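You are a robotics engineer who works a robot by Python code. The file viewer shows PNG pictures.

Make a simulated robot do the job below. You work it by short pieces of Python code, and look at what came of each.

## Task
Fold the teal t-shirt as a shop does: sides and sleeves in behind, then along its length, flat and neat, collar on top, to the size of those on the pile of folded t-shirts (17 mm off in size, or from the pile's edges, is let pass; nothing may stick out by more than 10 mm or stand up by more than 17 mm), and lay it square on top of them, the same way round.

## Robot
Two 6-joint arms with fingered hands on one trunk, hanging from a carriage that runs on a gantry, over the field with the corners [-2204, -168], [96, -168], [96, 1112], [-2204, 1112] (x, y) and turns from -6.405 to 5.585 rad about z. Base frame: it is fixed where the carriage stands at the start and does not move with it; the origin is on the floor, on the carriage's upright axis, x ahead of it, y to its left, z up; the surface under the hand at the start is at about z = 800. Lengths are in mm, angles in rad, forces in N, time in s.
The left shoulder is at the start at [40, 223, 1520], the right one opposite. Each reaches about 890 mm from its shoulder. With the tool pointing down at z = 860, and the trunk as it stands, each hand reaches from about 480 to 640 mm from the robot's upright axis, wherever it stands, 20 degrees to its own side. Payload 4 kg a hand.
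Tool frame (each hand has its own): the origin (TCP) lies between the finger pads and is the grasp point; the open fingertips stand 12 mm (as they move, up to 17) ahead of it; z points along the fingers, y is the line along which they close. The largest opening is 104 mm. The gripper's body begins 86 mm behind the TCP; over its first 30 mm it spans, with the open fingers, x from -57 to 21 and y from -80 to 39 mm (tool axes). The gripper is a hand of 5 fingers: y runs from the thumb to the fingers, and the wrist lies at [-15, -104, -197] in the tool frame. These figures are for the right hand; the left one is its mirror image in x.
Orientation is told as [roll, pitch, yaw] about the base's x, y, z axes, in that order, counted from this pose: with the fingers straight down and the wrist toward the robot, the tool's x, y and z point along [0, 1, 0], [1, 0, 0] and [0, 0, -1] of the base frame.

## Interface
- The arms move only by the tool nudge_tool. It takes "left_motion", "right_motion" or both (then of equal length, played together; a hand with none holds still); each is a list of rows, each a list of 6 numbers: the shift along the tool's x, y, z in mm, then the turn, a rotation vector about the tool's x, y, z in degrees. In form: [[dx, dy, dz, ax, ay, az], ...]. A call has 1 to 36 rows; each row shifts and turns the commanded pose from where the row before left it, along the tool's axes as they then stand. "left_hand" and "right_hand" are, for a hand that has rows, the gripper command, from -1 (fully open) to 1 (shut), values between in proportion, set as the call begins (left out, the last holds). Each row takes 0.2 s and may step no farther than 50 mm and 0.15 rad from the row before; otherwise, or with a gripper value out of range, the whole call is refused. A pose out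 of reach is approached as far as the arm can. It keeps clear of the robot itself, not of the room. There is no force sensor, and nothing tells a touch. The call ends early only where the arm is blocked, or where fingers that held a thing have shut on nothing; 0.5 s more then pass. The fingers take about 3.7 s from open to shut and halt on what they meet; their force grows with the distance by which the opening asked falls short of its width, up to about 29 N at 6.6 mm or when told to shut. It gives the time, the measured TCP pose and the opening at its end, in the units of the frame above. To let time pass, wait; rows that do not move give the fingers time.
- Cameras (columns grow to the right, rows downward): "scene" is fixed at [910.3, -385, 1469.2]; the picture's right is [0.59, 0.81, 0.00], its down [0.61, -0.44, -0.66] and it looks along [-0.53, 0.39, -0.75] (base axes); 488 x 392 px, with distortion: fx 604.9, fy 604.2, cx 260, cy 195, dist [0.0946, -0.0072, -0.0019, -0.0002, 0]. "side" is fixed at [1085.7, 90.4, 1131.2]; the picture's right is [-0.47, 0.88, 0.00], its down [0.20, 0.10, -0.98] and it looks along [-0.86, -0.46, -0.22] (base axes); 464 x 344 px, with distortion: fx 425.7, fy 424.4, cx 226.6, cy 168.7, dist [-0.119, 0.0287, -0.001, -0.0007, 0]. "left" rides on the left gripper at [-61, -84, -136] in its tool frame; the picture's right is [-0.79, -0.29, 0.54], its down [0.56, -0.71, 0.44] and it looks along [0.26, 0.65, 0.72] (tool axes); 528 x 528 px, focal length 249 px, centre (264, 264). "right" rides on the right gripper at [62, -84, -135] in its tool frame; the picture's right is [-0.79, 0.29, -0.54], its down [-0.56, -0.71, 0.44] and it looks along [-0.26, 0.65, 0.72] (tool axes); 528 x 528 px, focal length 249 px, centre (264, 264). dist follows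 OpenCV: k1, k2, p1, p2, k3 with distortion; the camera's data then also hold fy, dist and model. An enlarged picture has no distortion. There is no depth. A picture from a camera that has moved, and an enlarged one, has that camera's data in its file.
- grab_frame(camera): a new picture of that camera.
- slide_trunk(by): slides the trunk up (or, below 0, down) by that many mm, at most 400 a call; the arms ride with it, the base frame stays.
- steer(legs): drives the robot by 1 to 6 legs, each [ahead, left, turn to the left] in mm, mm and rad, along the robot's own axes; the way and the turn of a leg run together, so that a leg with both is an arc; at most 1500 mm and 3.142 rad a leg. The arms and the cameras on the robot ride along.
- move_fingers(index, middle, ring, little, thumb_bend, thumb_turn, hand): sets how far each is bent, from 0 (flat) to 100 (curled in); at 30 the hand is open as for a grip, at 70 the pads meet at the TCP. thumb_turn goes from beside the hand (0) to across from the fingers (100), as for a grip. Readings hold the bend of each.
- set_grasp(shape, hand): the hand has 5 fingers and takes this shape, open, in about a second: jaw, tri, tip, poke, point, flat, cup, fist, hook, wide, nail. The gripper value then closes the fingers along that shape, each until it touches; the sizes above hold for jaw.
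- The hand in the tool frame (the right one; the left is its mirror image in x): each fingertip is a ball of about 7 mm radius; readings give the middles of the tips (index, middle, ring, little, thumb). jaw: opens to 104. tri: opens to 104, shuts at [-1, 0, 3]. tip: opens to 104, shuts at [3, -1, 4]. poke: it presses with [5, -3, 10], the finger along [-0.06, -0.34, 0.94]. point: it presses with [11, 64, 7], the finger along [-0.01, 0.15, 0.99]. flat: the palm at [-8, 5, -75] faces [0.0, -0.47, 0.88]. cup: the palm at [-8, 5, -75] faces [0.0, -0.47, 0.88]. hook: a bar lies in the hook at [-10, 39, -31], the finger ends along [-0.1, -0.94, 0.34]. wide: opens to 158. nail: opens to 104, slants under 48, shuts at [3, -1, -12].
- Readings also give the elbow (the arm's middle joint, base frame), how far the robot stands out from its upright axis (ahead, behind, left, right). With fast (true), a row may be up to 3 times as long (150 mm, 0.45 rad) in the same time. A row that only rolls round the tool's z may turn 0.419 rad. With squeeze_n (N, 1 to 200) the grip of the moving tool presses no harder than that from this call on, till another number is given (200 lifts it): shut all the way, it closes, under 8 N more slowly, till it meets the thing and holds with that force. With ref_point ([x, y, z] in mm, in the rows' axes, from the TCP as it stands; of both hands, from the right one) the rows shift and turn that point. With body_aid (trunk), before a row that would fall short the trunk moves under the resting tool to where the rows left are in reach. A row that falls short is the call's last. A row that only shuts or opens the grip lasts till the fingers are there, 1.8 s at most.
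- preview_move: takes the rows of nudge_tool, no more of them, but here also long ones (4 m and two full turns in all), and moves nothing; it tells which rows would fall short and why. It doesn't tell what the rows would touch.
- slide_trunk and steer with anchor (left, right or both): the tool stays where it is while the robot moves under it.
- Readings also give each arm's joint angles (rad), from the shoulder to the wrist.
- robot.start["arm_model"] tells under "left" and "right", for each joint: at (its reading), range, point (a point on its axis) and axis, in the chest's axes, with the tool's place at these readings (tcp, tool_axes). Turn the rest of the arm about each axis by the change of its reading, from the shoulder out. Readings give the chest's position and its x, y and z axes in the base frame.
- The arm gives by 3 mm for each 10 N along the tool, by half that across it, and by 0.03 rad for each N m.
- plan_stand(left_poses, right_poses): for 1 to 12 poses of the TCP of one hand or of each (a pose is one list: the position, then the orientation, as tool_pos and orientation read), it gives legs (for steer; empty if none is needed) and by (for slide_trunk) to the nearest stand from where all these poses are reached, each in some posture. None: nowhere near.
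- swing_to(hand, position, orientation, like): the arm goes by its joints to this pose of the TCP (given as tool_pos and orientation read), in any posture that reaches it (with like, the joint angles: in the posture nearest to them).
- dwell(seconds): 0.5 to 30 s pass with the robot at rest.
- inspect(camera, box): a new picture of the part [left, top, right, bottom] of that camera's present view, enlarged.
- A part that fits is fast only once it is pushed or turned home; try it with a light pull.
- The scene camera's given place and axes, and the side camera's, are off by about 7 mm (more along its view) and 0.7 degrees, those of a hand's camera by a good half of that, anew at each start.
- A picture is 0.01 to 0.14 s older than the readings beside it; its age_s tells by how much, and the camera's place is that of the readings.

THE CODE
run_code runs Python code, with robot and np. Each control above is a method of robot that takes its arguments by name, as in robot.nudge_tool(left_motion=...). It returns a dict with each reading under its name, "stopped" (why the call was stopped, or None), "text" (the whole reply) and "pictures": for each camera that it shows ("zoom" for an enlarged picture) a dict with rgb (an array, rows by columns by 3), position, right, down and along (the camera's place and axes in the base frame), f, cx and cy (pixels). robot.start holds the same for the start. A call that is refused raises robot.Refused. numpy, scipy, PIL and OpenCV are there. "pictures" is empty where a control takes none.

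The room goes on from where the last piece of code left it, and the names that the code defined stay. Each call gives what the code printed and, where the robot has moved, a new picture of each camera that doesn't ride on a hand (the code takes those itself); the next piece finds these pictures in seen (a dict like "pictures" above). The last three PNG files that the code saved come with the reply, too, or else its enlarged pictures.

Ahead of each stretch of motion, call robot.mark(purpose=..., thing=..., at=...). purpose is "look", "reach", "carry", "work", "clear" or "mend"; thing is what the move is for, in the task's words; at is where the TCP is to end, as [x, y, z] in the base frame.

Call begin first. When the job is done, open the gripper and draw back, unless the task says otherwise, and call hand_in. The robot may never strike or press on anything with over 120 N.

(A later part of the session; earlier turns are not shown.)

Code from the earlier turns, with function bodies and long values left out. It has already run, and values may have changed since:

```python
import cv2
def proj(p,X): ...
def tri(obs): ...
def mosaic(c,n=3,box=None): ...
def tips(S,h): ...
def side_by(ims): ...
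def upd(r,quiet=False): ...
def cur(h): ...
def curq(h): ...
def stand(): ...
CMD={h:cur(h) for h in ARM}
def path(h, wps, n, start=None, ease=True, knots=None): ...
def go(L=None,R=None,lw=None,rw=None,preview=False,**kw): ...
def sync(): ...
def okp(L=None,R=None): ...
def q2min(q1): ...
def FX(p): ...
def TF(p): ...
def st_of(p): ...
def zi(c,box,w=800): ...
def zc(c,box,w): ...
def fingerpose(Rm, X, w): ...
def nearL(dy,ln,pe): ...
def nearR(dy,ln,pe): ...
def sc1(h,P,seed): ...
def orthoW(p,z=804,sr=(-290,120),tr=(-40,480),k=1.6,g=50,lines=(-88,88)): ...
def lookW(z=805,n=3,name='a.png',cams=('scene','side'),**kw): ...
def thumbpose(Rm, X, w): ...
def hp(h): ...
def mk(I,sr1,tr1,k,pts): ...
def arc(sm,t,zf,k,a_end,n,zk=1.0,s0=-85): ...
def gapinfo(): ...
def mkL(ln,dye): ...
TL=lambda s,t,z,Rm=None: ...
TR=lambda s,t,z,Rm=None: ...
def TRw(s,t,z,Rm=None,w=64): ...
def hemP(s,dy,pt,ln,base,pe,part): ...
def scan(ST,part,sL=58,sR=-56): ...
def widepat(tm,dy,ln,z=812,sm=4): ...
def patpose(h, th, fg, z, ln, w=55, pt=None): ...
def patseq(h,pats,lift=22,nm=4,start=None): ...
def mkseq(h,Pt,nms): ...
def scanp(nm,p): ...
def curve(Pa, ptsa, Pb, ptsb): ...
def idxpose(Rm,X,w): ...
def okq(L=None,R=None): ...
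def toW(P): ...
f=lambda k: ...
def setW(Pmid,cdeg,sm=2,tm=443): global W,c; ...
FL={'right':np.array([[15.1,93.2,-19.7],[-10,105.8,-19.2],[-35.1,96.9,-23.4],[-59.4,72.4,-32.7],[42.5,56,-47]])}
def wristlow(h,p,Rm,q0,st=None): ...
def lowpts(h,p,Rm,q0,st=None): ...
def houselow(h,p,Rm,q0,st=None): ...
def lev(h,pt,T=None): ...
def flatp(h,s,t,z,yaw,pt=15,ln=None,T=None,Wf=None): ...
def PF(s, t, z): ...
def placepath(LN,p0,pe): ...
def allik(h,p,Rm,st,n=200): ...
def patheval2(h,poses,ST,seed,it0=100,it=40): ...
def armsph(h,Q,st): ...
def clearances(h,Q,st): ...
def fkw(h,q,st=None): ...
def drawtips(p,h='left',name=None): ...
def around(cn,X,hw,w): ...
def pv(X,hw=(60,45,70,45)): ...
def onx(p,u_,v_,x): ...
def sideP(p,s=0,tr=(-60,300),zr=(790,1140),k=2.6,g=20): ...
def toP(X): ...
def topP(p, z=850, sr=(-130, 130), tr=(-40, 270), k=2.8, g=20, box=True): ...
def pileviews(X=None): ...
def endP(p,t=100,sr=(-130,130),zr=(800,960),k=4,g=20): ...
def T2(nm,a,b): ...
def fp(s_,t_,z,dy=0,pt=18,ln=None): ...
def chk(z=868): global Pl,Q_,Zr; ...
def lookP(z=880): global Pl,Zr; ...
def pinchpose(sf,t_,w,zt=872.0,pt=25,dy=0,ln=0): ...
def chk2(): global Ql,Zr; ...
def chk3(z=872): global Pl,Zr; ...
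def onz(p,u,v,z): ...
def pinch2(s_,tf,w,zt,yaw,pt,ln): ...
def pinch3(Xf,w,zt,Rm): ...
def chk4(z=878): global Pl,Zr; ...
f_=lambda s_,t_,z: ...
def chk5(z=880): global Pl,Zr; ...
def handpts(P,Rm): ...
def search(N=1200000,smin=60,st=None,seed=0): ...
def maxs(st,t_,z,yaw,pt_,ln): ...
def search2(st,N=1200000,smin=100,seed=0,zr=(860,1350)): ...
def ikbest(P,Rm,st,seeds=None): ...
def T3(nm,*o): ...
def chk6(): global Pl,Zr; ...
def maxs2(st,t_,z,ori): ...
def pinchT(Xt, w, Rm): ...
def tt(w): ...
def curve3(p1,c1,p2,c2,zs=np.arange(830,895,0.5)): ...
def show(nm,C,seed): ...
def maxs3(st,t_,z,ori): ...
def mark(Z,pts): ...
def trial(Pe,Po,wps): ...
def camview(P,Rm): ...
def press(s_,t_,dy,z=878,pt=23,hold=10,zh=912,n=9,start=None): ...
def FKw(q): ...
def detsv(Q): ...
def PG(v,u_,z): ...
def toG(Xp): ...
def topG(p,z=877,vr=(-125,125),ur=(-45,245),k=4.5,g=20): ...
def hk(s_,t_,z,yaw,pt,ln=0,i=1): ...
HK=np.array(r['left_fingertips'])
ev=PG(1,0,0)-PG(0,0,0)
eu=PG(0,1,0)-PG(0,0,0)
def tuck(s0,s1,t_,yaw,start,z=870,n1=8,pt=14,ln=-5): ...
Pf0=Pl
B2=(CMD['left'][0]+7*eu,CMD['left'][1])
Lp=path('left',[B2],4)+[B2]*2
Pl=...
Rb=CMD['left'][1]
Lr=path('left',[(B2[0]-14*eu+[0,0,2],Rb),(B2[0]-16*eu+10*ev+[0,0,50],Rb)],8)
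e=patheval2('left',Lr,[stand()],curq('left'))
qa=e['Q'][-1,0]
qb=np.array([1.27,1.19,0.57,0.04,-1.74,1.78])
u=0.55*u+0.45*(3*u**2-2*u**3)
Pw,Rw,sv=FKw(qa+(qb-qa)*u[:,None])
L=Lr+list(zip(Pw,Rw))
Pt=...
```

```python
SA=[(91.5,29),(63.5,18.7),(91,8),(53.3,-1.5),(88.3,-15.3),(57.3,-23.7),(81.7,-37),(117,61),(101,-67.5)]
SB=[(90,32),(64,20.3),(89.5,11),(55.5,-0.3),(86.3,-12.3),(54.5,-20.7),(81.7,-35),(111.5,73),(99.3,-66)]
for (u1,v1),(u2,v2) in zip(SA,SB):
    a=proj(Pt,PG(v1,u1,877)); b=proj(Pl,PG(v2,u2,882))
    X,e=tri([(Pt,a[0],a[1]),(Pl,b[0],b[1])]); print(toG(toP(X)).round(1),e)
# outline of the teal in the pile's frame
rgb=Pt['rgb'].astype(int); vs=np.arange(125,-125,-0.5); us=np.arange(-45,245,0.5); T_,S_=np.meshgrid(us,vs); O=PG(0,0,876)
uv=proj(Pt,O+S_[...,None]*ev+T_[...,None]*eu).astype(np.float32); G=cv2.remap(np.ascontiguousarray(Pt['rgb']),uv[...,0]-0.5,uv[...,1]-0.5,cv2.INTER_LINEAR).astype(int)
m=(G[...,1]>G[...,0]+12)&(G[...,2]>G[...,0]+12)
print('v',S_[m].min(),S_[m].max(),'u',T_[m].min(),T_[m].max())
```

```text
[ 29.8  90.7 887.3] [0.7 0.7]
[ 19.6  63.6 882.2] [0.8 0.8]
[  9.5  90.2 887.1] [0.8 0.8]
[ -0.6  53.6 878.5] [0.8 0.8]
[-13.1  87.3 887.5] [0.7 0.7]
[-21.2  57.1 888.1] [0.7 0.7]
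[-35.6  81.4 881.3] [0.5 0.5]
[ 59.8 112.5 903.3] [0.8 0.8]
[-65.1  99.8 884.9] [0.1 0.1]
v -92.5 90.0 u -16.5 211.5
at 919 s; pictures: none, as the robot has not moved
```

```python
robot.mark(purpose='work',thing="teal t-shirt: press the far edge flat",at=fp(74,98,875,10,19)[0].round(1).tolist())
r=upd(robot.set_grasp(shape='flat',hand='left'),True)
Ph=fp(74,98,925,10,19); q1=curq('left'); q2=ikbest(*Ph,stand())[0]; print(q2.round(2))
u=np.linspace(0,1,19)[1:]; u=0.55*u+0.45*(3*u**2-2*u**3)
Pw,Rw,sv=FKw(q1+(q2-q1)*u[:,None]); print(sv.round(0),[toP(p+FL['left']@Rm.T)[1].round(0).tolist() for p,Rm in list(zip(Pw,Rw))[::3]],np.linalg.norm(np.array([p+FL['left']@Rm.T for p,Rm in zip(Pw,Rw)])-[1086,90,1131],axis=2).min().round(0))
Pp=fp(74,98,875,10,19)
L=list(zip(Pw,Rw))[:-1]+[Ph]+path('left',[Pp],9,start=Ph)+[Pp]*8
e=patheval2('left',L,[stand()],curq('left')); print(e['ok'],e['sv'].round(0),e['marg'].round(2),len(L)); print(toP(handpts(*Pp)).round(0))
```

```text
[ 0.13  1.08  1.13  0.1  -1.23  1.53]
[13. 14. 15. 16. 18. 20. 21. 23. 26. 28. 30. 32. 34. 36. 38. 40. 42. 43.] [[43.0, -73.0, 1044.0], [65.0, -55.0, 1047.0], [85.0, -23.0, 1044.0], [96.0, 18.0, 1025.0], [94.0, 58.0, 990.0], [83.0, 87.0, 949.0]] 182.0
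[ True] [13.] [0.27] 35
[[  67.  124.  878.]
 [  74.   98.  875.]
 [  60.   75.  875.]
 [  32.   54.  878.]
 [  25.  154.  889.]
 [ -17.  126.  824.]
 [-132.  197.  929.]
 [-182.  124.  974.]
 [ -92.  122.  914.]]
at 919 s; pictures: scene, side
```

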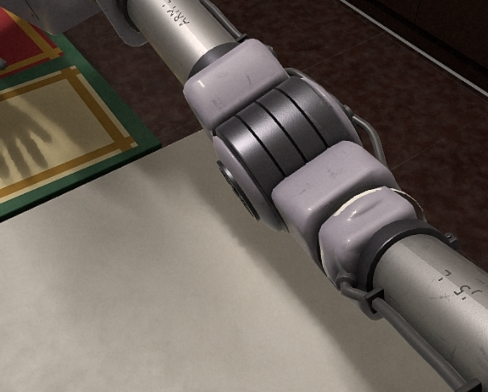

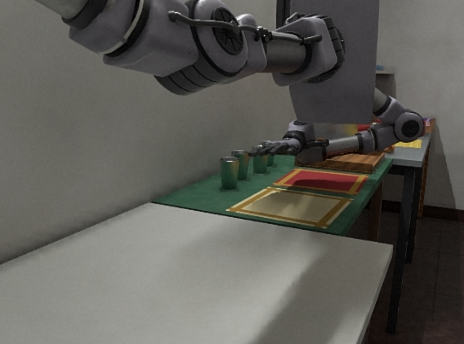

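```python
if okp(L[:18]):
    r=go(L[:18]); d_=np.abs(np.array(r['left_fingertips'])-FL['left']).max(1); print(d_.round(1),r['left_bend'])
    if d_.max()<6 and okp(L[18:]+[Pp]*6):
        r=go(L[18:]+[Pp]*6); print(toP(tips(r,'left')).round(1))
```

```text
t 920.1 stopped stopped in row 1 (left hand): the held thing left the tool; the commanded pose is now the measured one base [96.5, -160.9, -1.291] chest [96.4, -164.0, 1170.6] hd -73.81
  left [1043.4, -171.4, 1072.9] [-21.1  23.5  80.8] w 0.0 q [ 1.16  1.21  0.64  0.12 -1.75  1.8 ]
  right [90.5, -278.5, 860.9] [ 10.8 -35.9 -10.7] w 96.0 q [-1.06  0.24  2.46 -1.68  1.04  1.68]
   left meas-cmd [ 13.5 105.  199.3] [-45.5  13.5  55.9] tips [[1064.3, -74.6, 1059.9], [1043.9, -65.7, 1044.1], [1017.6, -73.8, 1042.5], [1075.9, -100.4, 1104.1]]
time_s: 920.1
left_tool_pos: [1043.4, -171.4, 1072.9]
left_orientation: [-0.368, 0.41, 1.41]
left_grip_width: 0.0
left_shape: flat
left_bend: [0.0, 0.0, 0.0, 0.0, 70.0, 0.0]
left_fingertips: [[-14.7, 95.9, -23.8], [9.8, 107.2, -20.1], [35.1, 96.7, -23.1], [59.3, 75.5, -36.0], [-40.4, 56.6, -47.3]]
left_joint angles: [1.162, 1.213, 0.0, 0.642, 0.124, -1.754, 1.803]
left_elbow: [665.0, -168.0, 1151.0]
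right_tool_pos: [90.5, -278.5, 860.9]
right_orientation: [0.189, -0.627, -0.187]
right_grip_width: 96.0
right_shape: flat
right_bend: [0.0, 0.0, 0.0, 0.0, 70.0, 0.0]
right_fingertips: [[15.2, 95.3,
[0.3 1.5 0.8 0.3 0.9] [0.0, 0.0, 0.0, 0.0, 70.0, 0.0]
t 924.9 stopped None base [96.5, -160.9, -1.291] chest [96.4, -164.0, 1170.6] hd -73.81
  left [1051.3, -206.1, 1038.3] [-21.1  23.5  80.8] w 0.0 q [ 1.23  1.13  0.51  0.03 -1.65  1.83]
  right [90.5, -278.5, 860.9] [ 10.8 -35.9 -10.7] w 96.0 q [-1.06  0.24  2.46 -1.68  1.04  1.68]
   left meas-cmd [ 21.4  70.3 214.7] [-45.5  13.5  55.9] tips [[1072.2, -109.3, 1025.3], [1051.3, -102.2, 1008.9], [1025.5, -108.5, 1007.9], [1083.8, -135.1, 1069.5]]
[[  59.7  -28.7 1025.3]
 [  40.8  -40.1 1008.9]
 [  14.3  -39.4 1007.9]
 [ -17.7  -32.5 1019.4]
 [  65.5   -1.  1069.5]]
at 925 s; pictures: scene, side
```

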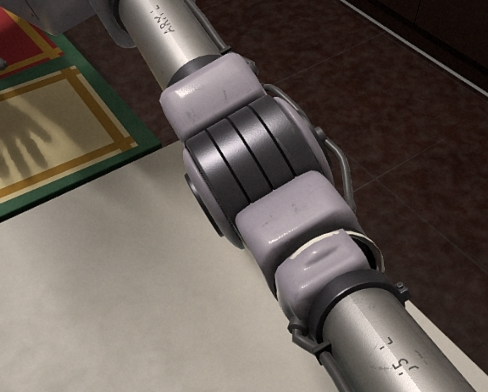

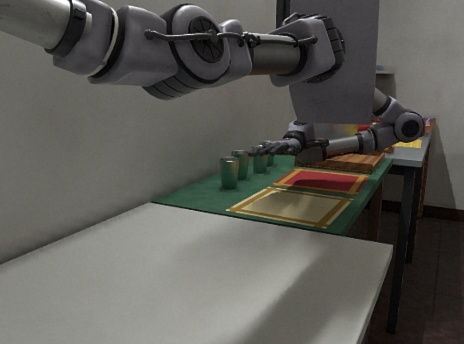

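```python
sync()
q1=curq('left')
u=np.linspace(0,1,17)[1:]; u=0.55*u+0.45*(3*u**2-2*u**3)
Pw,Rw,sv=FKw(q1+(q2-q1)*u[:,None]); print(sv.round(0),[toP(p+FL['left']@Rm.T)[1].round(0).tolist() for p,Rm in list(zip(Pw,Rw))[::3]],np.linalg.norm(np.array([p+FL['left']@Rm.T for p,Rm in zip(Pw,Rw)])-[1086,90,1131],axis=2).min().round(0))
La=list(zip(Pw,Rw))[:-1]+[Ph]; Lb=path('left',[Pp],9,start=Ph)+[Pp]*14
robot.mark(purpose='work',thing="teal t-shirt: press the far edge flat",at=Pp[0].round(1).tolist())
if okp(La):
    r=go(La)
    if not r['stopped'] and np.linalg.norm(cur('left')[0]-Ph[0])<4 and okp(Lb):
        r=go(Lb); print(toP(tips(r,'left')).round(1))
```

```text
[14. 15. 17. 19. 21. 23. 25. 28. 30. 32. 35. 37. 39. 40. 42. 43.] [[48.0, -38.0, 1010.0], [72.0, -26.0, 1015.0], [92.0, 1.0, 1014.0], [98.0, 40.0, 995.0], [89.0, 76.0, 960.0], [74.0, 98.0, 925.0]] 226.0
t 928.7 stopped None base [96.5, -160.9, -1.291] chest [96.5, -164.1, 1170.6] hd -73.81
  left [1029.6, -276.8, 873.4] [ -4.6 -18.9  22.2] w 0.0 q [ 0.12  1.08  1.14  0.1  -1.23  1.53]
  right [90.6, -278.6, 860.9] [ 10.8 -35.9 -10.7] w 96.0 q [-1.06  0.24  2.46 -1.68  1.04  1.68]
   left meas-cmd [-0.3 -0.4 -0.2] [-0.1  0.1 -0.1] tips [[1110.9, -257.3, 928.0], [1112.3, -230.1, 924.8], [1094.3, -210.6, 923.9], [1077.9, -296.5, 939.4]]
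t 933.8 stopped None base [96.5, -160.9, -1.291] chest [96.8, -164.0, 1170.6] hd -73.81
  left [1030.6, -276.8, 825.5] [ -4.4 -19.4  22.2] w 0.0 q [ 0.18  0.97  1.   -0.03 -1.13  1.54]
  right [91.1, -278.5, 860.9] [ 10.8 -36.  -10.7] w 96.0 q [-1.06  0.24  2.46 -1.68  1.04  1.68]
   left meas-cmd [ 0.7 -0.4  1.9] [ 0.2 -0.4 -0.1] tips [[1111.5, -257.7, 880.8], [1113.7, -230.2, 878.9], [1094.8, -210.9, 877.5], [1078.4, -296.9, 891.7]]
[[ 66.5 124.7 880.8]
 [ 74.4  98.3 878.9]
 [ 60.1  75.4 877.5]
 [ 32.6  54.7 880.2]
 [ 25.7 156.  891.7]]
at 934 s; pictures: scene, side
```

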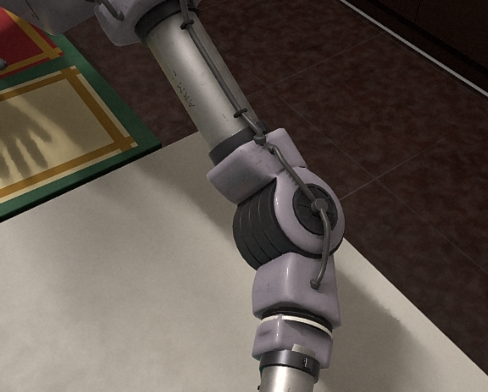

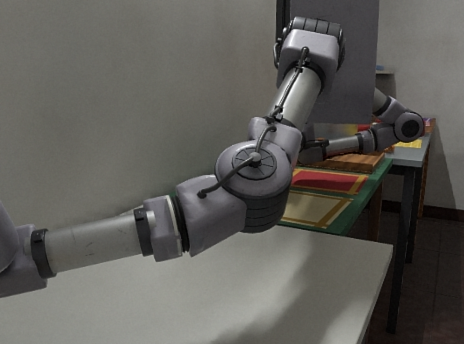

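```python
Ph2=fp(20,105,955,14,22)
L=path('left',[fp(74,98,908,10,19),Ph2],11)
robot.mark(purpose='work',thing="teal t-shirt: press flat",at=Ph2[0].round(1).tolist())
if okp(L):
    r=go(L); lookP(888)
```

```text
t 936.5 stopped None base [96.5, -160.9, -1.291] chest [96.3, -164.1, 1170.6] hd -73.81
  left [984.0, -299.2, 898.3] [ -3.6 -22.   26.2] w 96.0 q [ 0.11  1.05  1.33  0.01 -1.49  1.6 ]
  right [90.4, -278.6, 860.9] [ 10.8 -35.9 -10.7] w 96.0 q [-1.06  0.24  2.46 -1.68  1.04  1.68]
   left meas-cmd [-0.5 -0.3 -0.3] [-0.1 -0.  -0.2] tips [[1061.3, -275.9, 957.1], [1061.0, -248.5, 954.8], [1039.8, -231.0, 949.0], [1030.8, -317.8, 965.6]]
[-183.881  218.932 1000.298]
at 937 s; pictures: scene, side, n1.png, n2.png
```

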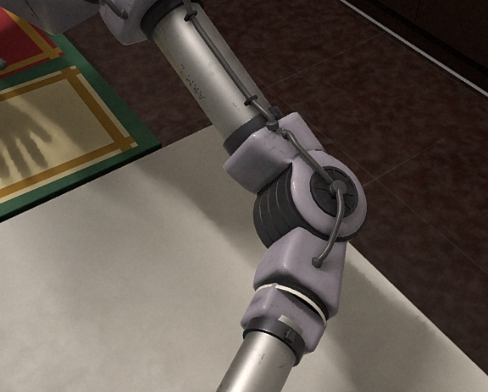

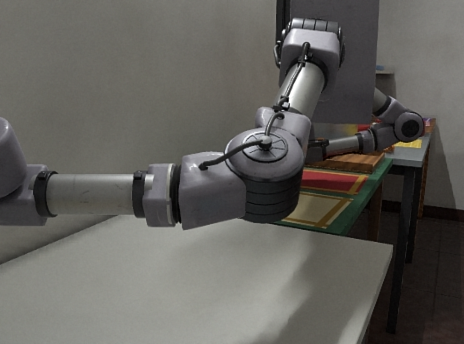

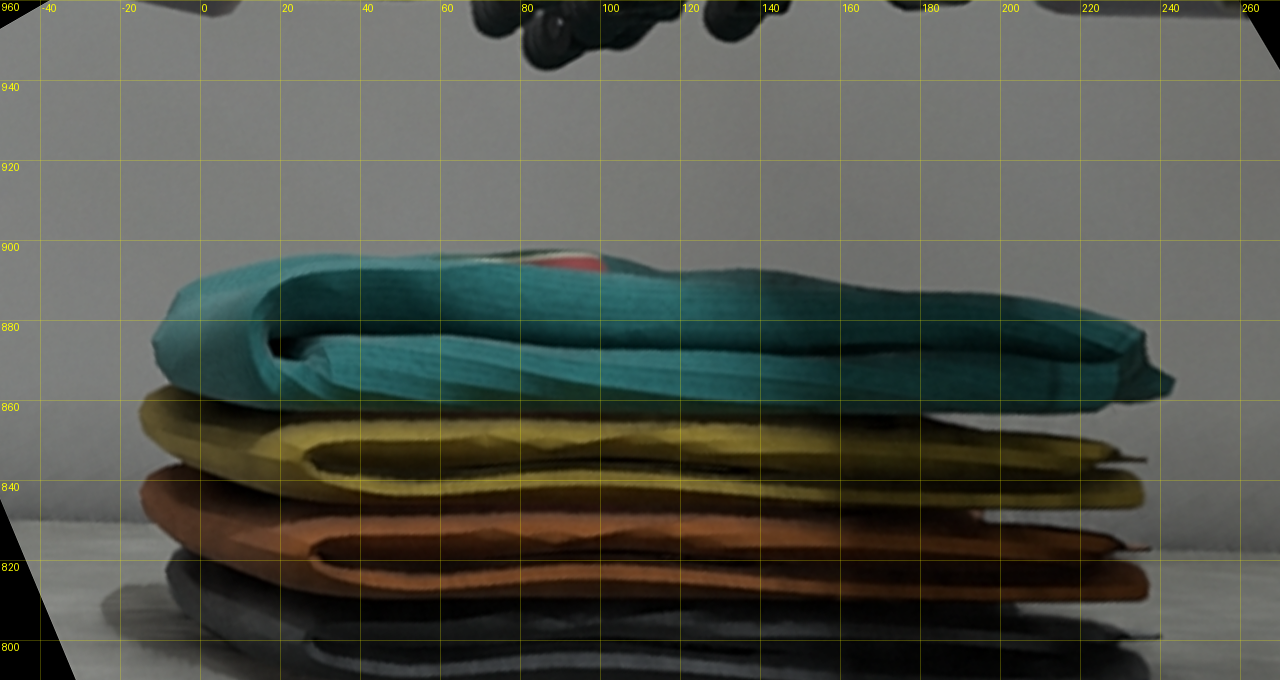

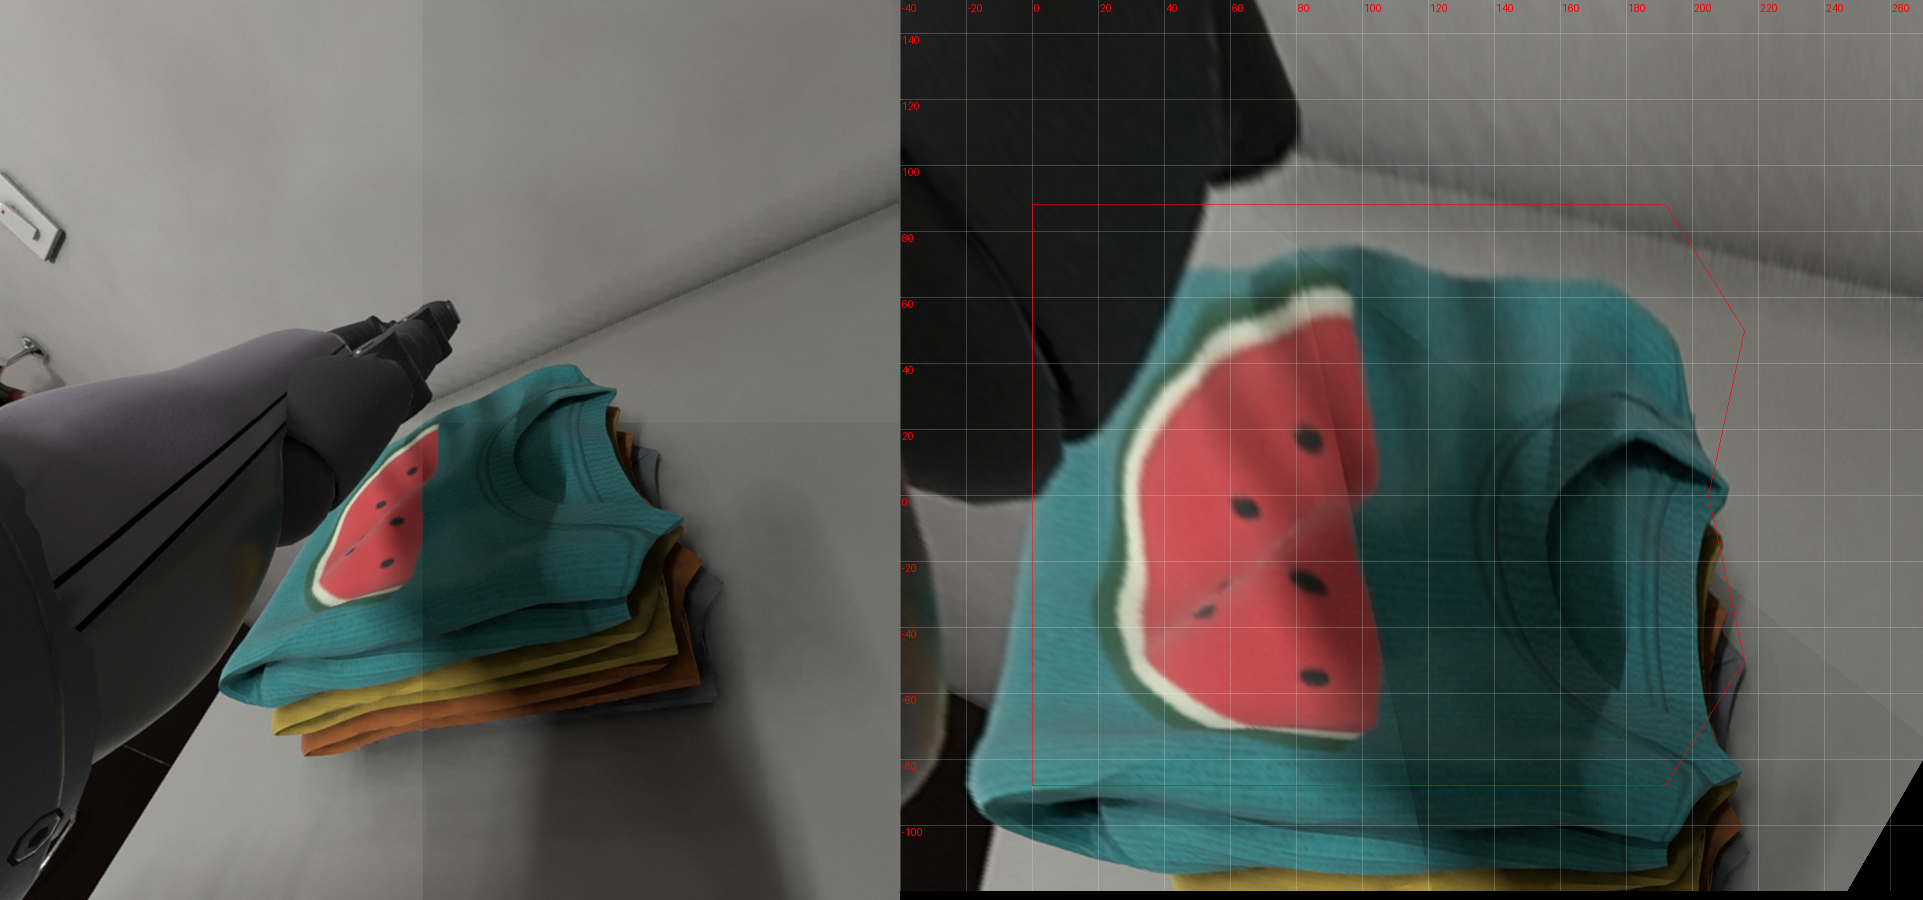

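```python
LN=press(-58,82,22,z=879,pt=23,hold=14,n=9)
e=patheval2('left',LN,[stand()],curq('left')); print(e['ok'],e['sv'].round(0),e['marg'].round(2),e['Q'][-1,0].round(2),len(LN)); print(toP(handpts(*LN[16])).round(0))
print([toP(p+FL['left']@Rm.T)[1].round(0).tolist() for p,Rm in LN[:15:2]])
robot.mark(purpose='work',thing="teal t-shirt: press the near edge flat",at=LN[16][0].round(1).tolist())
if e['ok'][0] and e['sv'][0]>8 and okp(LN[:-4]):
    r=go(LN[:-4]); print(toP(tips(r,'left')).round(1))
```

```text
[ True] [42.] [0.28] [ 0.08  0.89  1.45 -0.16 -1.73  1.71] 32
[[ -60.  109.  881.]
 [ -58.   82.  879.]
 [ -77.   62.  879.]
 [-109.   48.  881.]
 [ -94.  148.  888.]
 [-138.  126.  821.]
 [-240.  225.  916.]
 [-307.  167.  961.]
 [-217.  143.  906.]]
[[12.0, 103.0, 955.0], [-8.0, 98.0, 952.0], [-29.0, 92.0, 944.0], [-46.0, 87.0, 933.0], [-56.0, 83.0, 919.0], [-58.0, 82.0, 904.0], [-58.0, 82.0, 886.0], [-58.0, 82.0, 879.0]]
t 942.6 stopped None base [96.5, -160.9, -1.291] chest [96.5, -164.1, 1170.6] hd -73.81
  left [912.0, -302.8, 821.3] [ -3.  -23.2  34.3] w 96.0 q [ 0.09  0.82  1.38 -0.22 -1.66  1.73]
  right [90.7, -278.5, 860.9] [ 10.8 -35.9 -10.7] w 96.0 q [-1.06  0.24  2.46 -1.68  1.04  1.68]
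   left meas-cmd [ 0.  -0.2  0.4] [ 0.1 -0.2  0. ] tips [[984.4, -269.7, 881.6], [980.1, -242.5, 879.8], [959.1, -227.1, 881.2], [960.3, -315.7, 888.9]]
[[ -60.3  109.3  881.6]
 [ -58.7   81.9  879.8]
 [ -75.9   62.4  881.2]
 [-108.7   48.5  881.3]
 [ -93.7  149.2  888.9]]
at 943 s; pictures: scene, side
```

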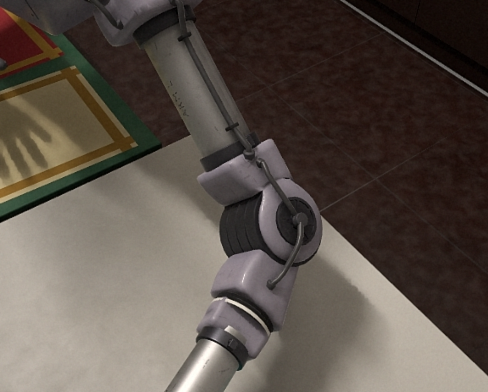

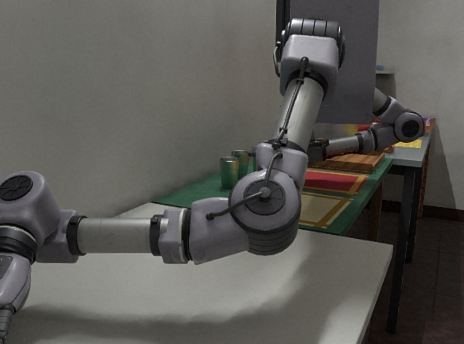

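```python
Lu=path('left',[fp(-58,82,905,22,23),fp(-45,78,940,23,22)],7)
e=patheval2('left',Lu,[stand()],curq('left')); qa=e['Q'][-1,0]; print(e['ok'],e['sv'].round(0),qa.round(2))
qb=np.array([1.27,1.19,0.57,0.04,-1.74,1.78])
u=np.linspace(0,1,21)[1:]; u=0.55*u+0.45*(3*u**2-2*u**3)
Pw,Rw,sv=FKw(qa+(qb-qa)*u[:,None]); HPs=np.array([p+FL['left']@Rm.T for p,Rm in zip(Pw,Rw)])
print(sv.min().round(0),(Pw[0]-Lu[-1][0]).round(1),'low',HPs[...,2].min().round(0),'clr',np.linalg.norm(HPs-[1086,90,1131],axis=2).min().round(0))
L=Lu+list(zip(Pw,Rw))
robot.mark(purpose='clear',thing="teal t-shirt",at=L[-1][0].round(1).tolist())
if e['ok'][0] and sv.min()>8 and HPs[...,2].min()>925 and okp(L):
    r=go(L)
    Pt1=Pt; Pt=TF(mosaic('left',4,box=[140,210,500,528])); print(toP(Pt['position']))
    topG(Pt).save('n1.png')
    Zr=around('right',PF(0,110,870),40,1500); sideP(Zr,tr=(-50,270),zr=(790,960),k=4).save('n2.png')
```

```text
[ True] [48.] [ 0.09  0.97  1.48 -0.06 -1.76  1.71]
12.0 [ 8.3 -0.5  9.8] low 949.0 clr 182.0
t 948.9 stopped None base [96.5, -160.9, -1.291] chest [96.4, -164.1, 1170.6] hd -73.81
  left [1042.5, -172.0, 1073.9] [-20.2  24.7  81.9] w 0.0 q [ 1.27  1.19  0.57  0.04 -1.74  1.78]
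  right [90.6, -278.6, 860.9] [ 10.8 -35.9 -10.7] w 96.0 q [-1.06  0.24  2.46 -1.68  1.04  1.68]
   left meas-cmd [-0.1 -0.1 -0.1] [ 0. -0. -0.] tips [[1062.1, -74.8, 1060.5], [1040.8, -68.6, 1042.4], [1015.1, -72.9, 1042.9], [1074.6, -100.0, 1103.3]]
[  18.532   41.964 1247.685]
at 949 s; pictures: scene, side, n1.png, n2.png
```

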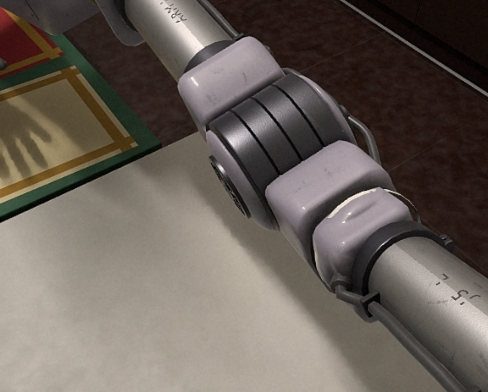

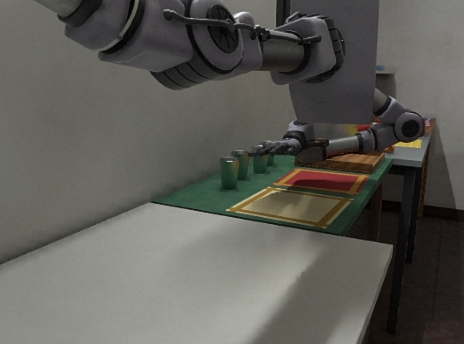

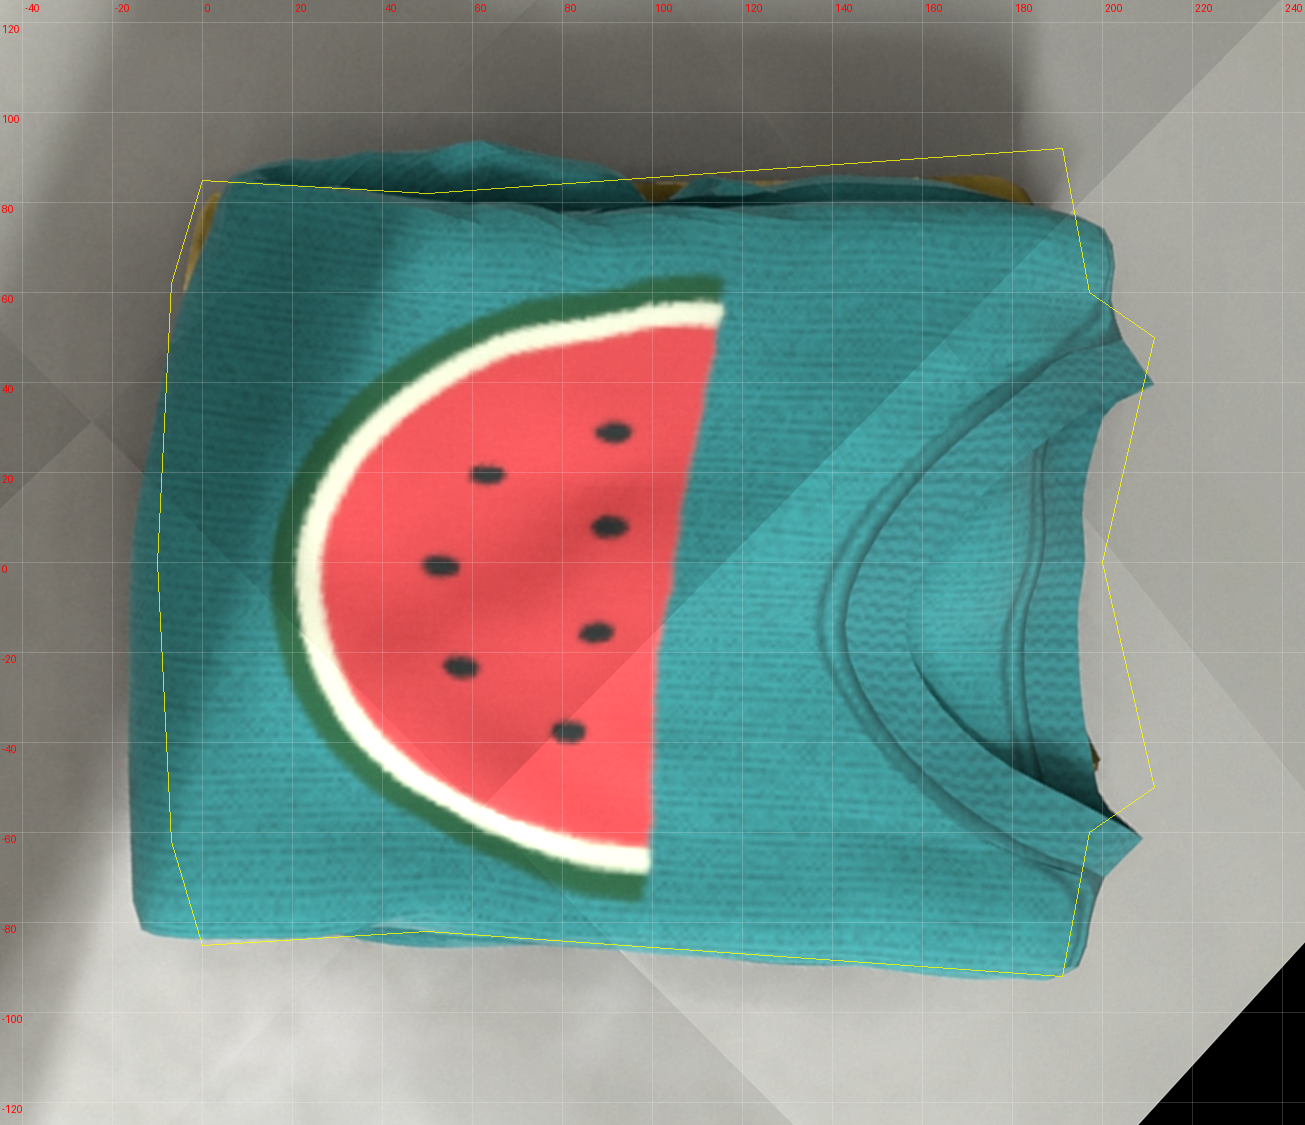

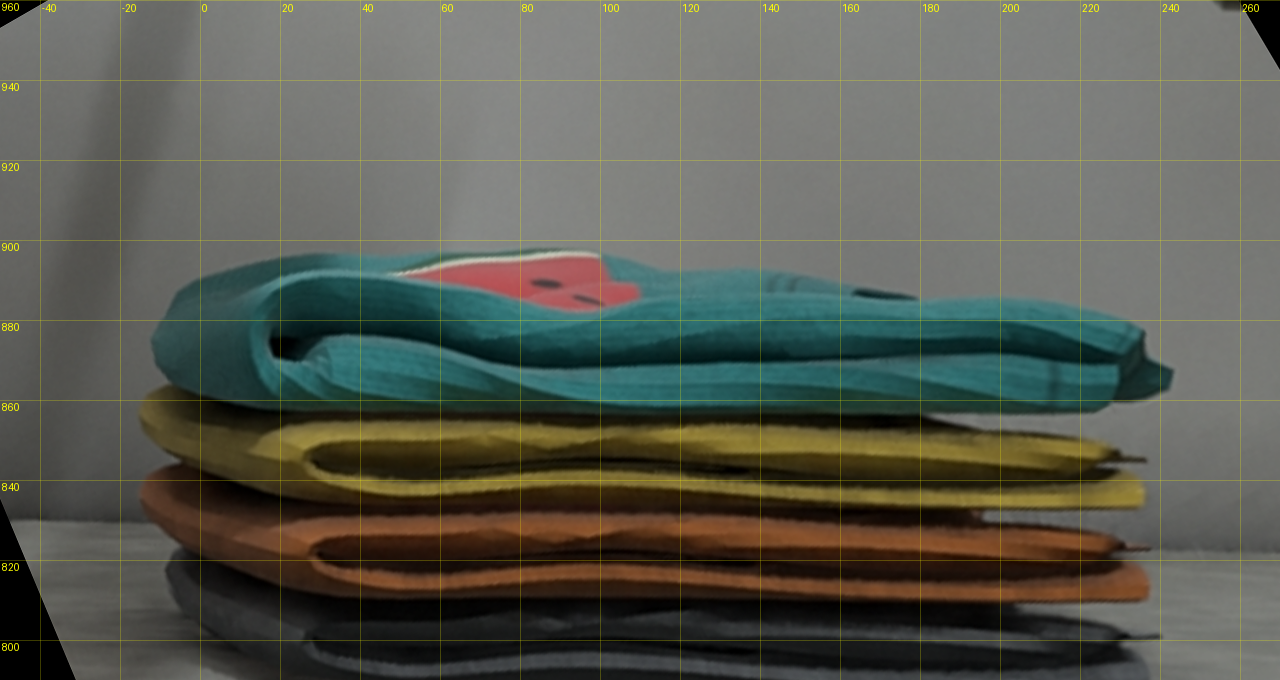

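```python
robot.mark(purpose='mend',thing="teal t-shirt: far fold of the lower half, to tuck it in",at=hk(61,50,870,17,12,1)[0].round(1).tolist())
r=upd(robot.move_fingers(index=42,middle=42,ring=42,little=12,hand='left'),True); print(r['left_bend'])
Ph=hk(86,48,925,22,12,1); q1=curq('left'); q2=ikbest(*Ph,stand())[0]; print(q2.round(2))
u=np.linspace(0,1,17)[1:]; u=0.55*u+0.45*(3*u**2-2*u**3)
Pw,Rw,sv=FKw(q1+(q2-q1)*u[:,None]); print(sv.round(0),[toP(p+HK@Rm.T)[1].round(0).tolist() for p,Rm in list(zip(Pw,Rw))[::3]],np.linalg.norm(np.array([p+FL['left']@Rm.T for p,Rm in zip(Pw,Rw)])-[1086,90,1131],axis=2).min().round(0))
La=list(zip(Pw,Rw))[:-1]+[Ph]
if sv.min()>8 and okp(La):
    r=go(La); print(r['left_bend'],np.array(r['left_fingertips']))
```

```text
[34.0, 28.0, 28.0, 13.0, 34.0, 0.0]
[ 0.37  1.17  0.84  0.26 -1.19  1.15]
[12. 13. 13. 14. 14. 15. 16. 17. 18. 19. 20. 21. 22. 23. 24. 24.] [[28.0, -11.0, 1045.0], [47.0, -2.0, 1032.0], [66.0, 12.0, 1012.0], [80.0, 28.0, 984.0], [86.0, 41.0, 952.0], [86.0, 48.0, 925.0]] 183.0
t 953.8 stopped None base [96.5, -160.9, -1.291] chest [96.4, -164.0, 1170.6] hd -73.81
  left [1075.0, -205.2, 919.1] [  1.  -11.9  21.8] w 46.1 q [ 0.35  1.18  0.85  0.28 -1.19  1.16]
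  right [90.6, -278.4, 860.9] [ 10.8 -35.9 -10.7] w 96.0 q [-1.06  0.24  2.46 -1.68  1.04  1.68]
   left meas-cmd [-0.5  0.1 -0.2] [-0.1  0.1 -0.2] tips [[1118.1, -197.4, 923.7], [1112.3, -178.6, 924.6], [1104.1, -161.5, 928.7], [1132.8, -227.6, 975.8]]
[42.0, 42.0, 42.0, 13.0, 34.0, 0.0] [[ -8.8  43.    4.2]
 [ 10.8  44.7   4. ]
 [ 29.8  44.3   0. ]
 [ 58.8  66.6 -27.8]
 [-41.5  56.1 -46.8]]
at 954 s; pictures: scene, side
```

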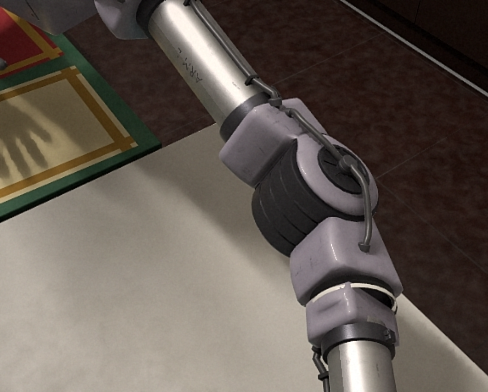

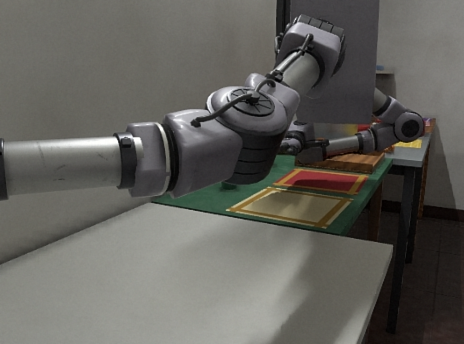

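```python
HK=np.array(r['left_fingertips'])
A=hk(86,47,870,17,11,0); B=hk(61,49,870,17,11,0)
Lb=path('left',[hk(87,47,895,18,11,0),A],8)+path('left',[B],8,start=A)+[B]*6
Lc=path('left',[(B[0]+21*ev+[0,0,1],B[1]),hk(84,47,925,22,12,1)],10,start=B)
e=patheval2('left',Lb+Lc,[stand()],curq('left')); print(e['ok'],e['sv'].round(0),e['marg'].round(2)); print(toG(toP(B[0]+HK@B[1].T)).round(0))
robot.mark(purpose='mend',thing="teal t-shirt: tuck the far fold in",at=B[0].round(1).tolist())
if e['ok'][0] and e['sv'][0]>8 and okp(Lb):
    r=go(Lb); print(toG(toP(tips(r,'left'))).round(1))
    robot.mark(purpose='clear',thing="teal t-shirt",at=Lc[-1][0].round(1).tolist())
    if not r['stopped'] and okp(Lc):
        r=go(Lc)
        Zr=around('right',PF(0,110,870),40,1500); sideP(Zr,tr=(-50,270),zr=(790,960),k=4).save('n2.png')
        Pl=TF(mosaic('left',2)); topG(Pl,888).save('n1.png'); print(toP(Pl['position']))
```

```text
[ True] [18.] [0.8]
[[ 80.  76. 869.]
 [ 82.  57. 870.]
 [ 81.  38. 874.]
 [ 97.   9. 905.]
 [ 84. 109. 922.]]
t 958.6 stopped None base [96.5, -160.9, -1.291] chest [96.5, -164.0, 1170.6] hd -73.81
  left [1050.5, -208.6, 865.1] [  0.  -10.9  17.1] w 46.1 q [-0.14  1.3   1.07  0.54 -1.05  1.44]
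  right [90.7, -278.5, 860.9] [ 10.8 -35.9 -10.7] w 96.0 q [-1.06  0.24  2.46 -1.68  1.04  1.68]
   left meas-cmd [-0.  -0.3 -0.3] [-0.   0.1  0.1] tips [[1094.2, -204.4, 869.1], [1089.0, -186.8, 869.7], [1083.3, -167.3, 873.5], [1106.9, -234.7, 921.7]]
[[ 80.3  76.7 869.1]
 [ 80.3  58.4 869.7]
 [ 80.5  38.1 873.5]
 [ 97.    9.  905. ]
 [ 83.7 109.4 921.7]]
t 961.8 stopped None base [96.5, -160.9, -1.291] chest [96.4, -164.2, 1170.6] hd -73.81
  left [1075.1, -206.3, 919.8] [  0.8 -11.8  22. ] w 46.1 q [ 0.36  1.17  0.84  0.27 -1.19  1.16]
  right [90.5, -278.8, 860.9] [ 10.8 -35.9 -10.7] w 96.0 q [-1.06  0.24  2.46 -1.68  1.04  1.68]
   left meas-cmd [ 0.2 -1.5  0.4] [-0.3  0.1 -0. ] tips [[1118.2, -198.3, 924.4], [1111.9, -180.5, 925.0], [1102.9, -163.4, 929.1], [1133.0, -228.4, 976.5]]
[ -58.261  146.031 1039.535]
at 962 s; pictures: scene, side, n2.png, n1.png
```

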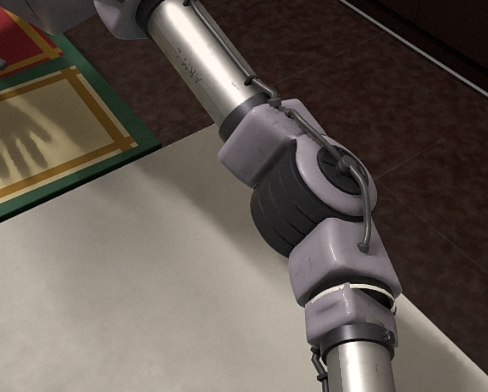

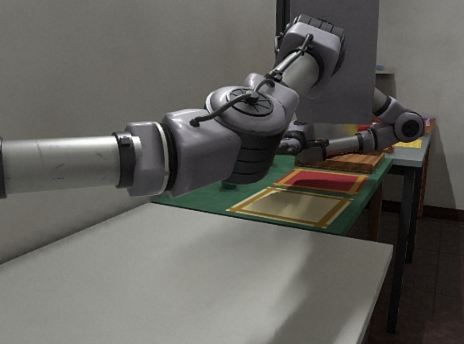

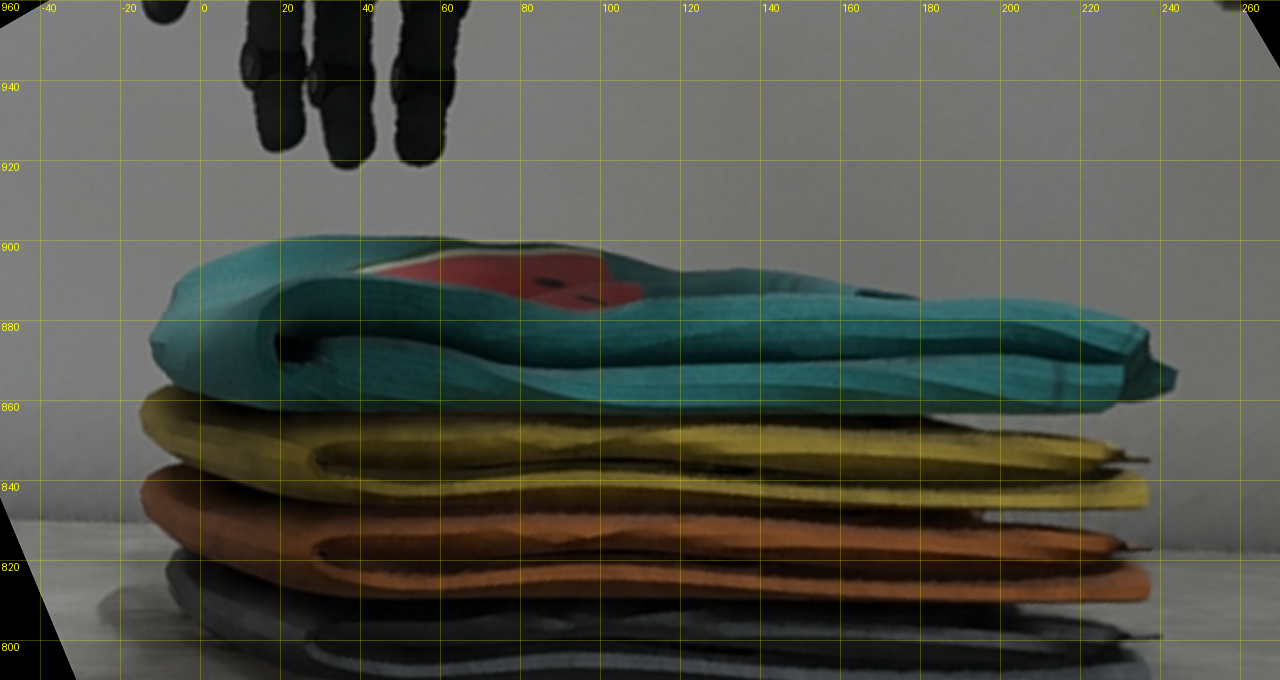

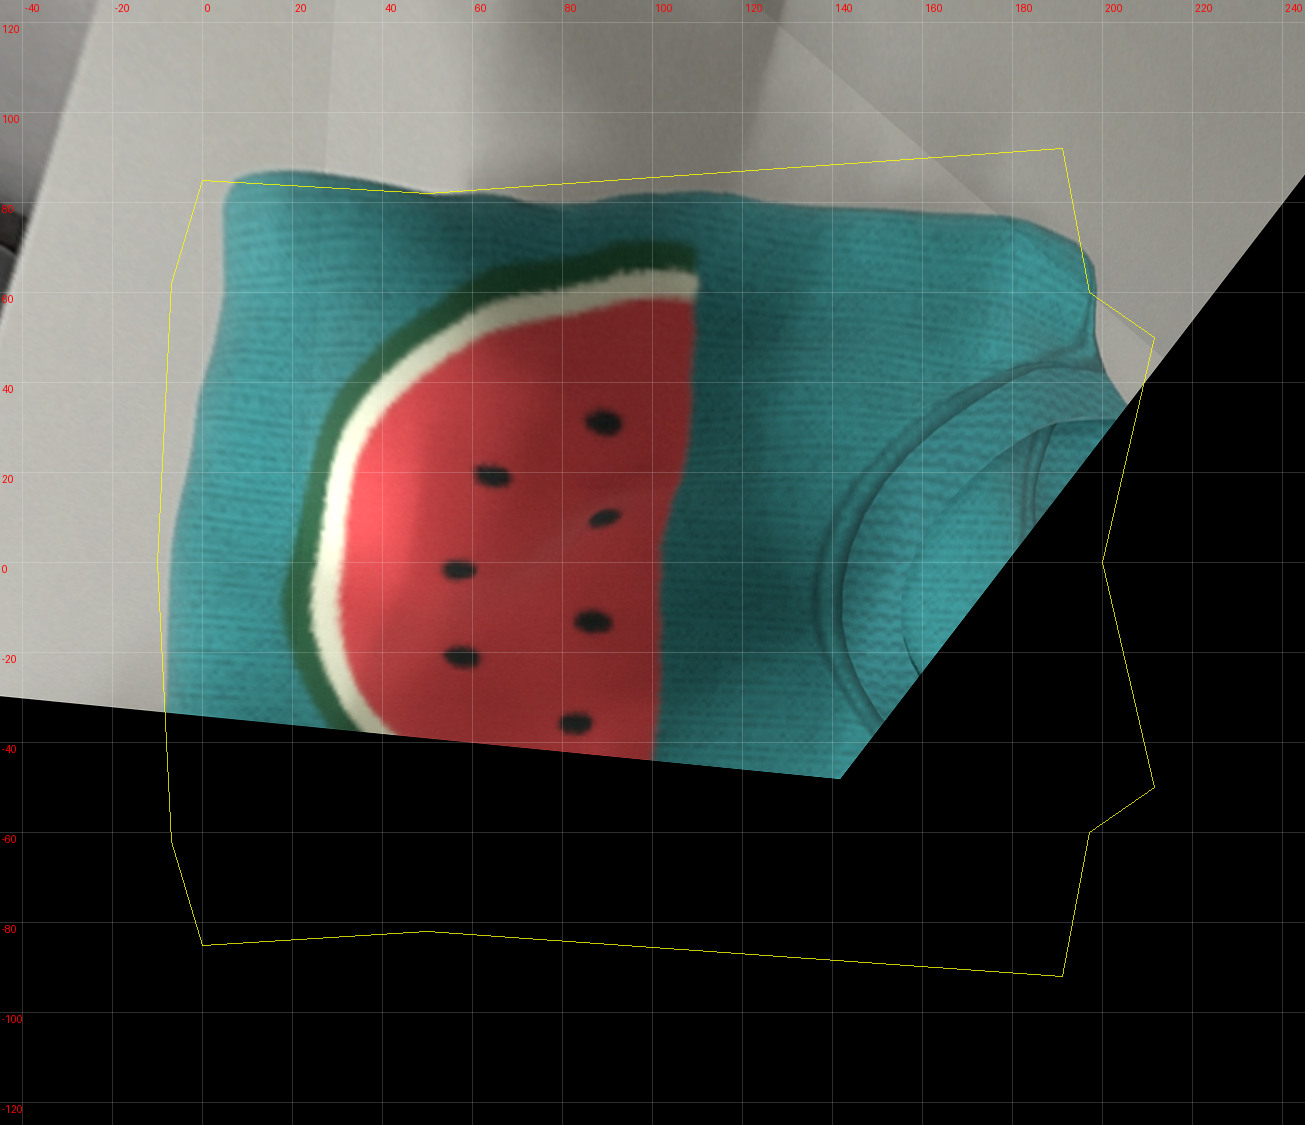

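```python
Pp=fp(70,62,877,18,19); Ph=fp(70,62,922,18,19)
robot.mark(purpose='work',thing="teal t-shirt: press the far end of the fold flat",at=Pp[0].round(1).tolist())
r=upd(robot.set_grasp(shape='flat',hand='left'),True); sync()
La=path('left',[Ph],10); Lb=path('left',[Pp],8,start=Ph)+[Pp]*14
e=patheval2('left',La+Lb,[stand()],curq('left')); print(e['ok'],e['sv'].round(0),e['marg'].round(2)); print(toG(toP(handpts(*Pp))).round(0)[:5])
print([toP(p+FL['left']@Rm.T)[:4,2].min().round(0) for p,Rm in La])
if e['ok'][0] and e['sv'][0]>8 and okp(La):
    r=go(La)
    if r['stopped']:
        sync(); La=path('left',[Ph],10)
        if okp(La): r=go(La)
    d_=np.abs(np.array(r['left_fingertips'])-FL['left']).max(1); print(d_.round(1))
    if not r['stopped'] and d_.max()<6 and np.linalg.norm(cur('left')[0]-Ph[0])<4 and okp(Lb):
        r=go(Lb); print(toP(tips(r,'left')).round(1))
```

```text
[ True] [25.] [0.68]
[[ 84.  97. 880.]
 [ 90.  71. 877.]
 [ 74.  48. 877.]
 [ 45.  29. 880.]
 [ 44. 130. 891.]]
[np.float64(957.0), np.float64(954.0), np.float64(950.0), np.float64(946.0), np.float64(941.0), np.float64(936.0), np.float64(932.0), np.float64(928.0), np.float64(925.0), np.float64(922.0)]
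t 965.1 stopped None base [96.5, -160.9, -1.291] chest [96.3, -164.2, 1170.6] hd -73.81
  left [1026.0, -252.3, 870.9] [ -4.4 -19.   30.2] w 96.0 q [ 0.13  1.08  1.11  0.08 -1.33  1.61]
  right [90.5, -278.8, 860.9] [ 10.8 -35.9 -10.7] w 96.0 q [-1.06  0.24  2.46 -1.68  1.04  1.68]
   left meas-cmd [0.4 0.9 0.3] [ 0.1  0.  -0.1] tips [[1103.4, -222.5, 926.5], [1101.3, -195.3, 923.6], [1081.5, -178.0, 920.6], [1076.4, -264.5, 936.5]]
[1.2 1.5 2.  0.8 1. ]
t 969.6 stopped None base [96.5, -160.9, -1.291] chest [96.6, -164.0, 1170.6] hd -73.81
  left [1026.1, -252.5, 826.5] [ -4.3 -19.2  30.1] w 96.0 q [ 0.18  0.98  0.99 -0.03 -1.24  1.61]
  right [90.9, -278.5, 860.9] [ 10.8 -35.9 -10.7] w 96.0 q [-1.06  0.24  2.46 -1.68  1.04  1.68]
   left meas-cmd [0.5 0.7 0.9] [ 0.3 -0.1 -0.2] tips [[1103.5, -222.9, 882.4], [1102.5, -194.9, 879.1], [1081.5, -177.6, 878.2], [1076.4, -264.9, 892.1]]
[[ 66.   89.  882.4]
 [ 71.   61.5 879.1]
 [ 54.2  40.1 878.2]
 [ 21.9  24.2 880.6]
 [ 30.6 124.3 892.1]]
at 970 s; pictures: scene, side
```

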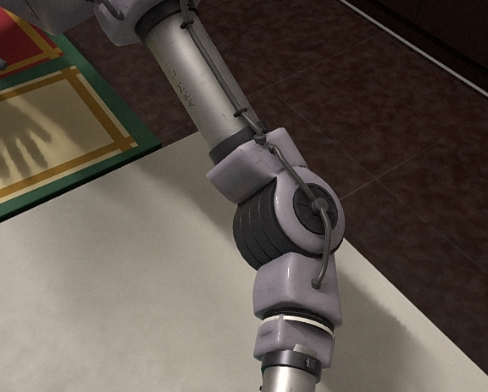

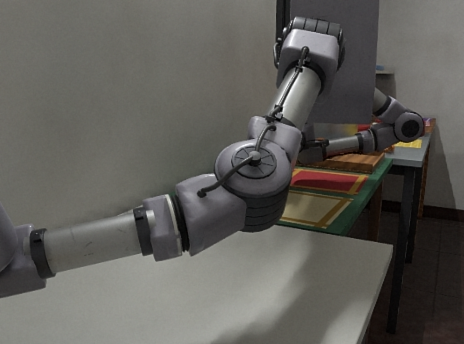

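```python
Lu=path('left',[fp(70,62,905,18,19),fp(70,58,938,20,19)],7)
e=patheval2('left',Lu,[stand()],curq('left')); qa=e['Q'][-1,0]; print(e['ok'],e['sv'].round(0),qa.round(2))
u=np.linspace(0,1,19)[1:]; u=0.55*u+0.45*(3*u**2-2*u**3)
Pw,Rw,sv=FKw(qa+(qb-qa)*u[:,None]); HPs=np.array([p+FL['left']@Rm.T for p,Rm in zip(Pw,Rw)])
print(sv.min().round(0),(Pw[0]-Lu[-1][0]).round(1),'low',HPs[...,2].min().round(0),'clr',np.linalg.norm(HPs-[1086,90,1131],axis=2).min().round(0))
L=Lu+list(zip(Pw,Rw))
robot.mark(purpose='clear',thing="teal t-shirt",at=L[-1][0].round(1).tolist())
if e['ok'][0] and sv.min()>8 and HPs[...,2].min()>925 and okp(L):
    r=go(L)
    Pt2=Pt; Pt=TF(mosaic('left',4,box=[140,210,500,528])); print(toP(Pt['position']))
    topG(Pt).save('n1.png')
    Zr=around('right',PF(0,110,870),40,1500); sideP(Zr,tr=(-50,270),zr=(790,960),k=4).save('n2.png')
```

```text
[ True] [40.] [ 0.18  1.08  1.11  0.08 -1.38  1.59]
12.0 [ 4.5  0.4 10.7] low 947.0 clr 182.0
t 974.9 stopped None base [96.5, -160.9, -1.291] chest [96.5, -164.0, 1170.6] hd -73.81
  left [1042.6, -172.3, 1074.4] [-20.2  24.5  82. ] w 96.0 q [ 1.28  1.19  0.57  0.03 -1.74  1.78]
  right [90.7, -278.5, 860.9] [ 10.8 -36.  -10.7] w 96.0 q [-1.06  0.24  2.46 -1.68  1.04  1.68]
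   left meas-cmd [-0.1 -0.5  0.4] [ 0.2 -0.1  0.1] tips [[1061.9, -75.2, 1060.6], [1040.6, -68.8, 1044.8], [1015.6, -73.7, 1043.4], [1073.9, -100.3, 1103.3]]
[  18.236   42.838 1248.187]
at 975 s; pictures: scene, side, n1.png, n2.png
```

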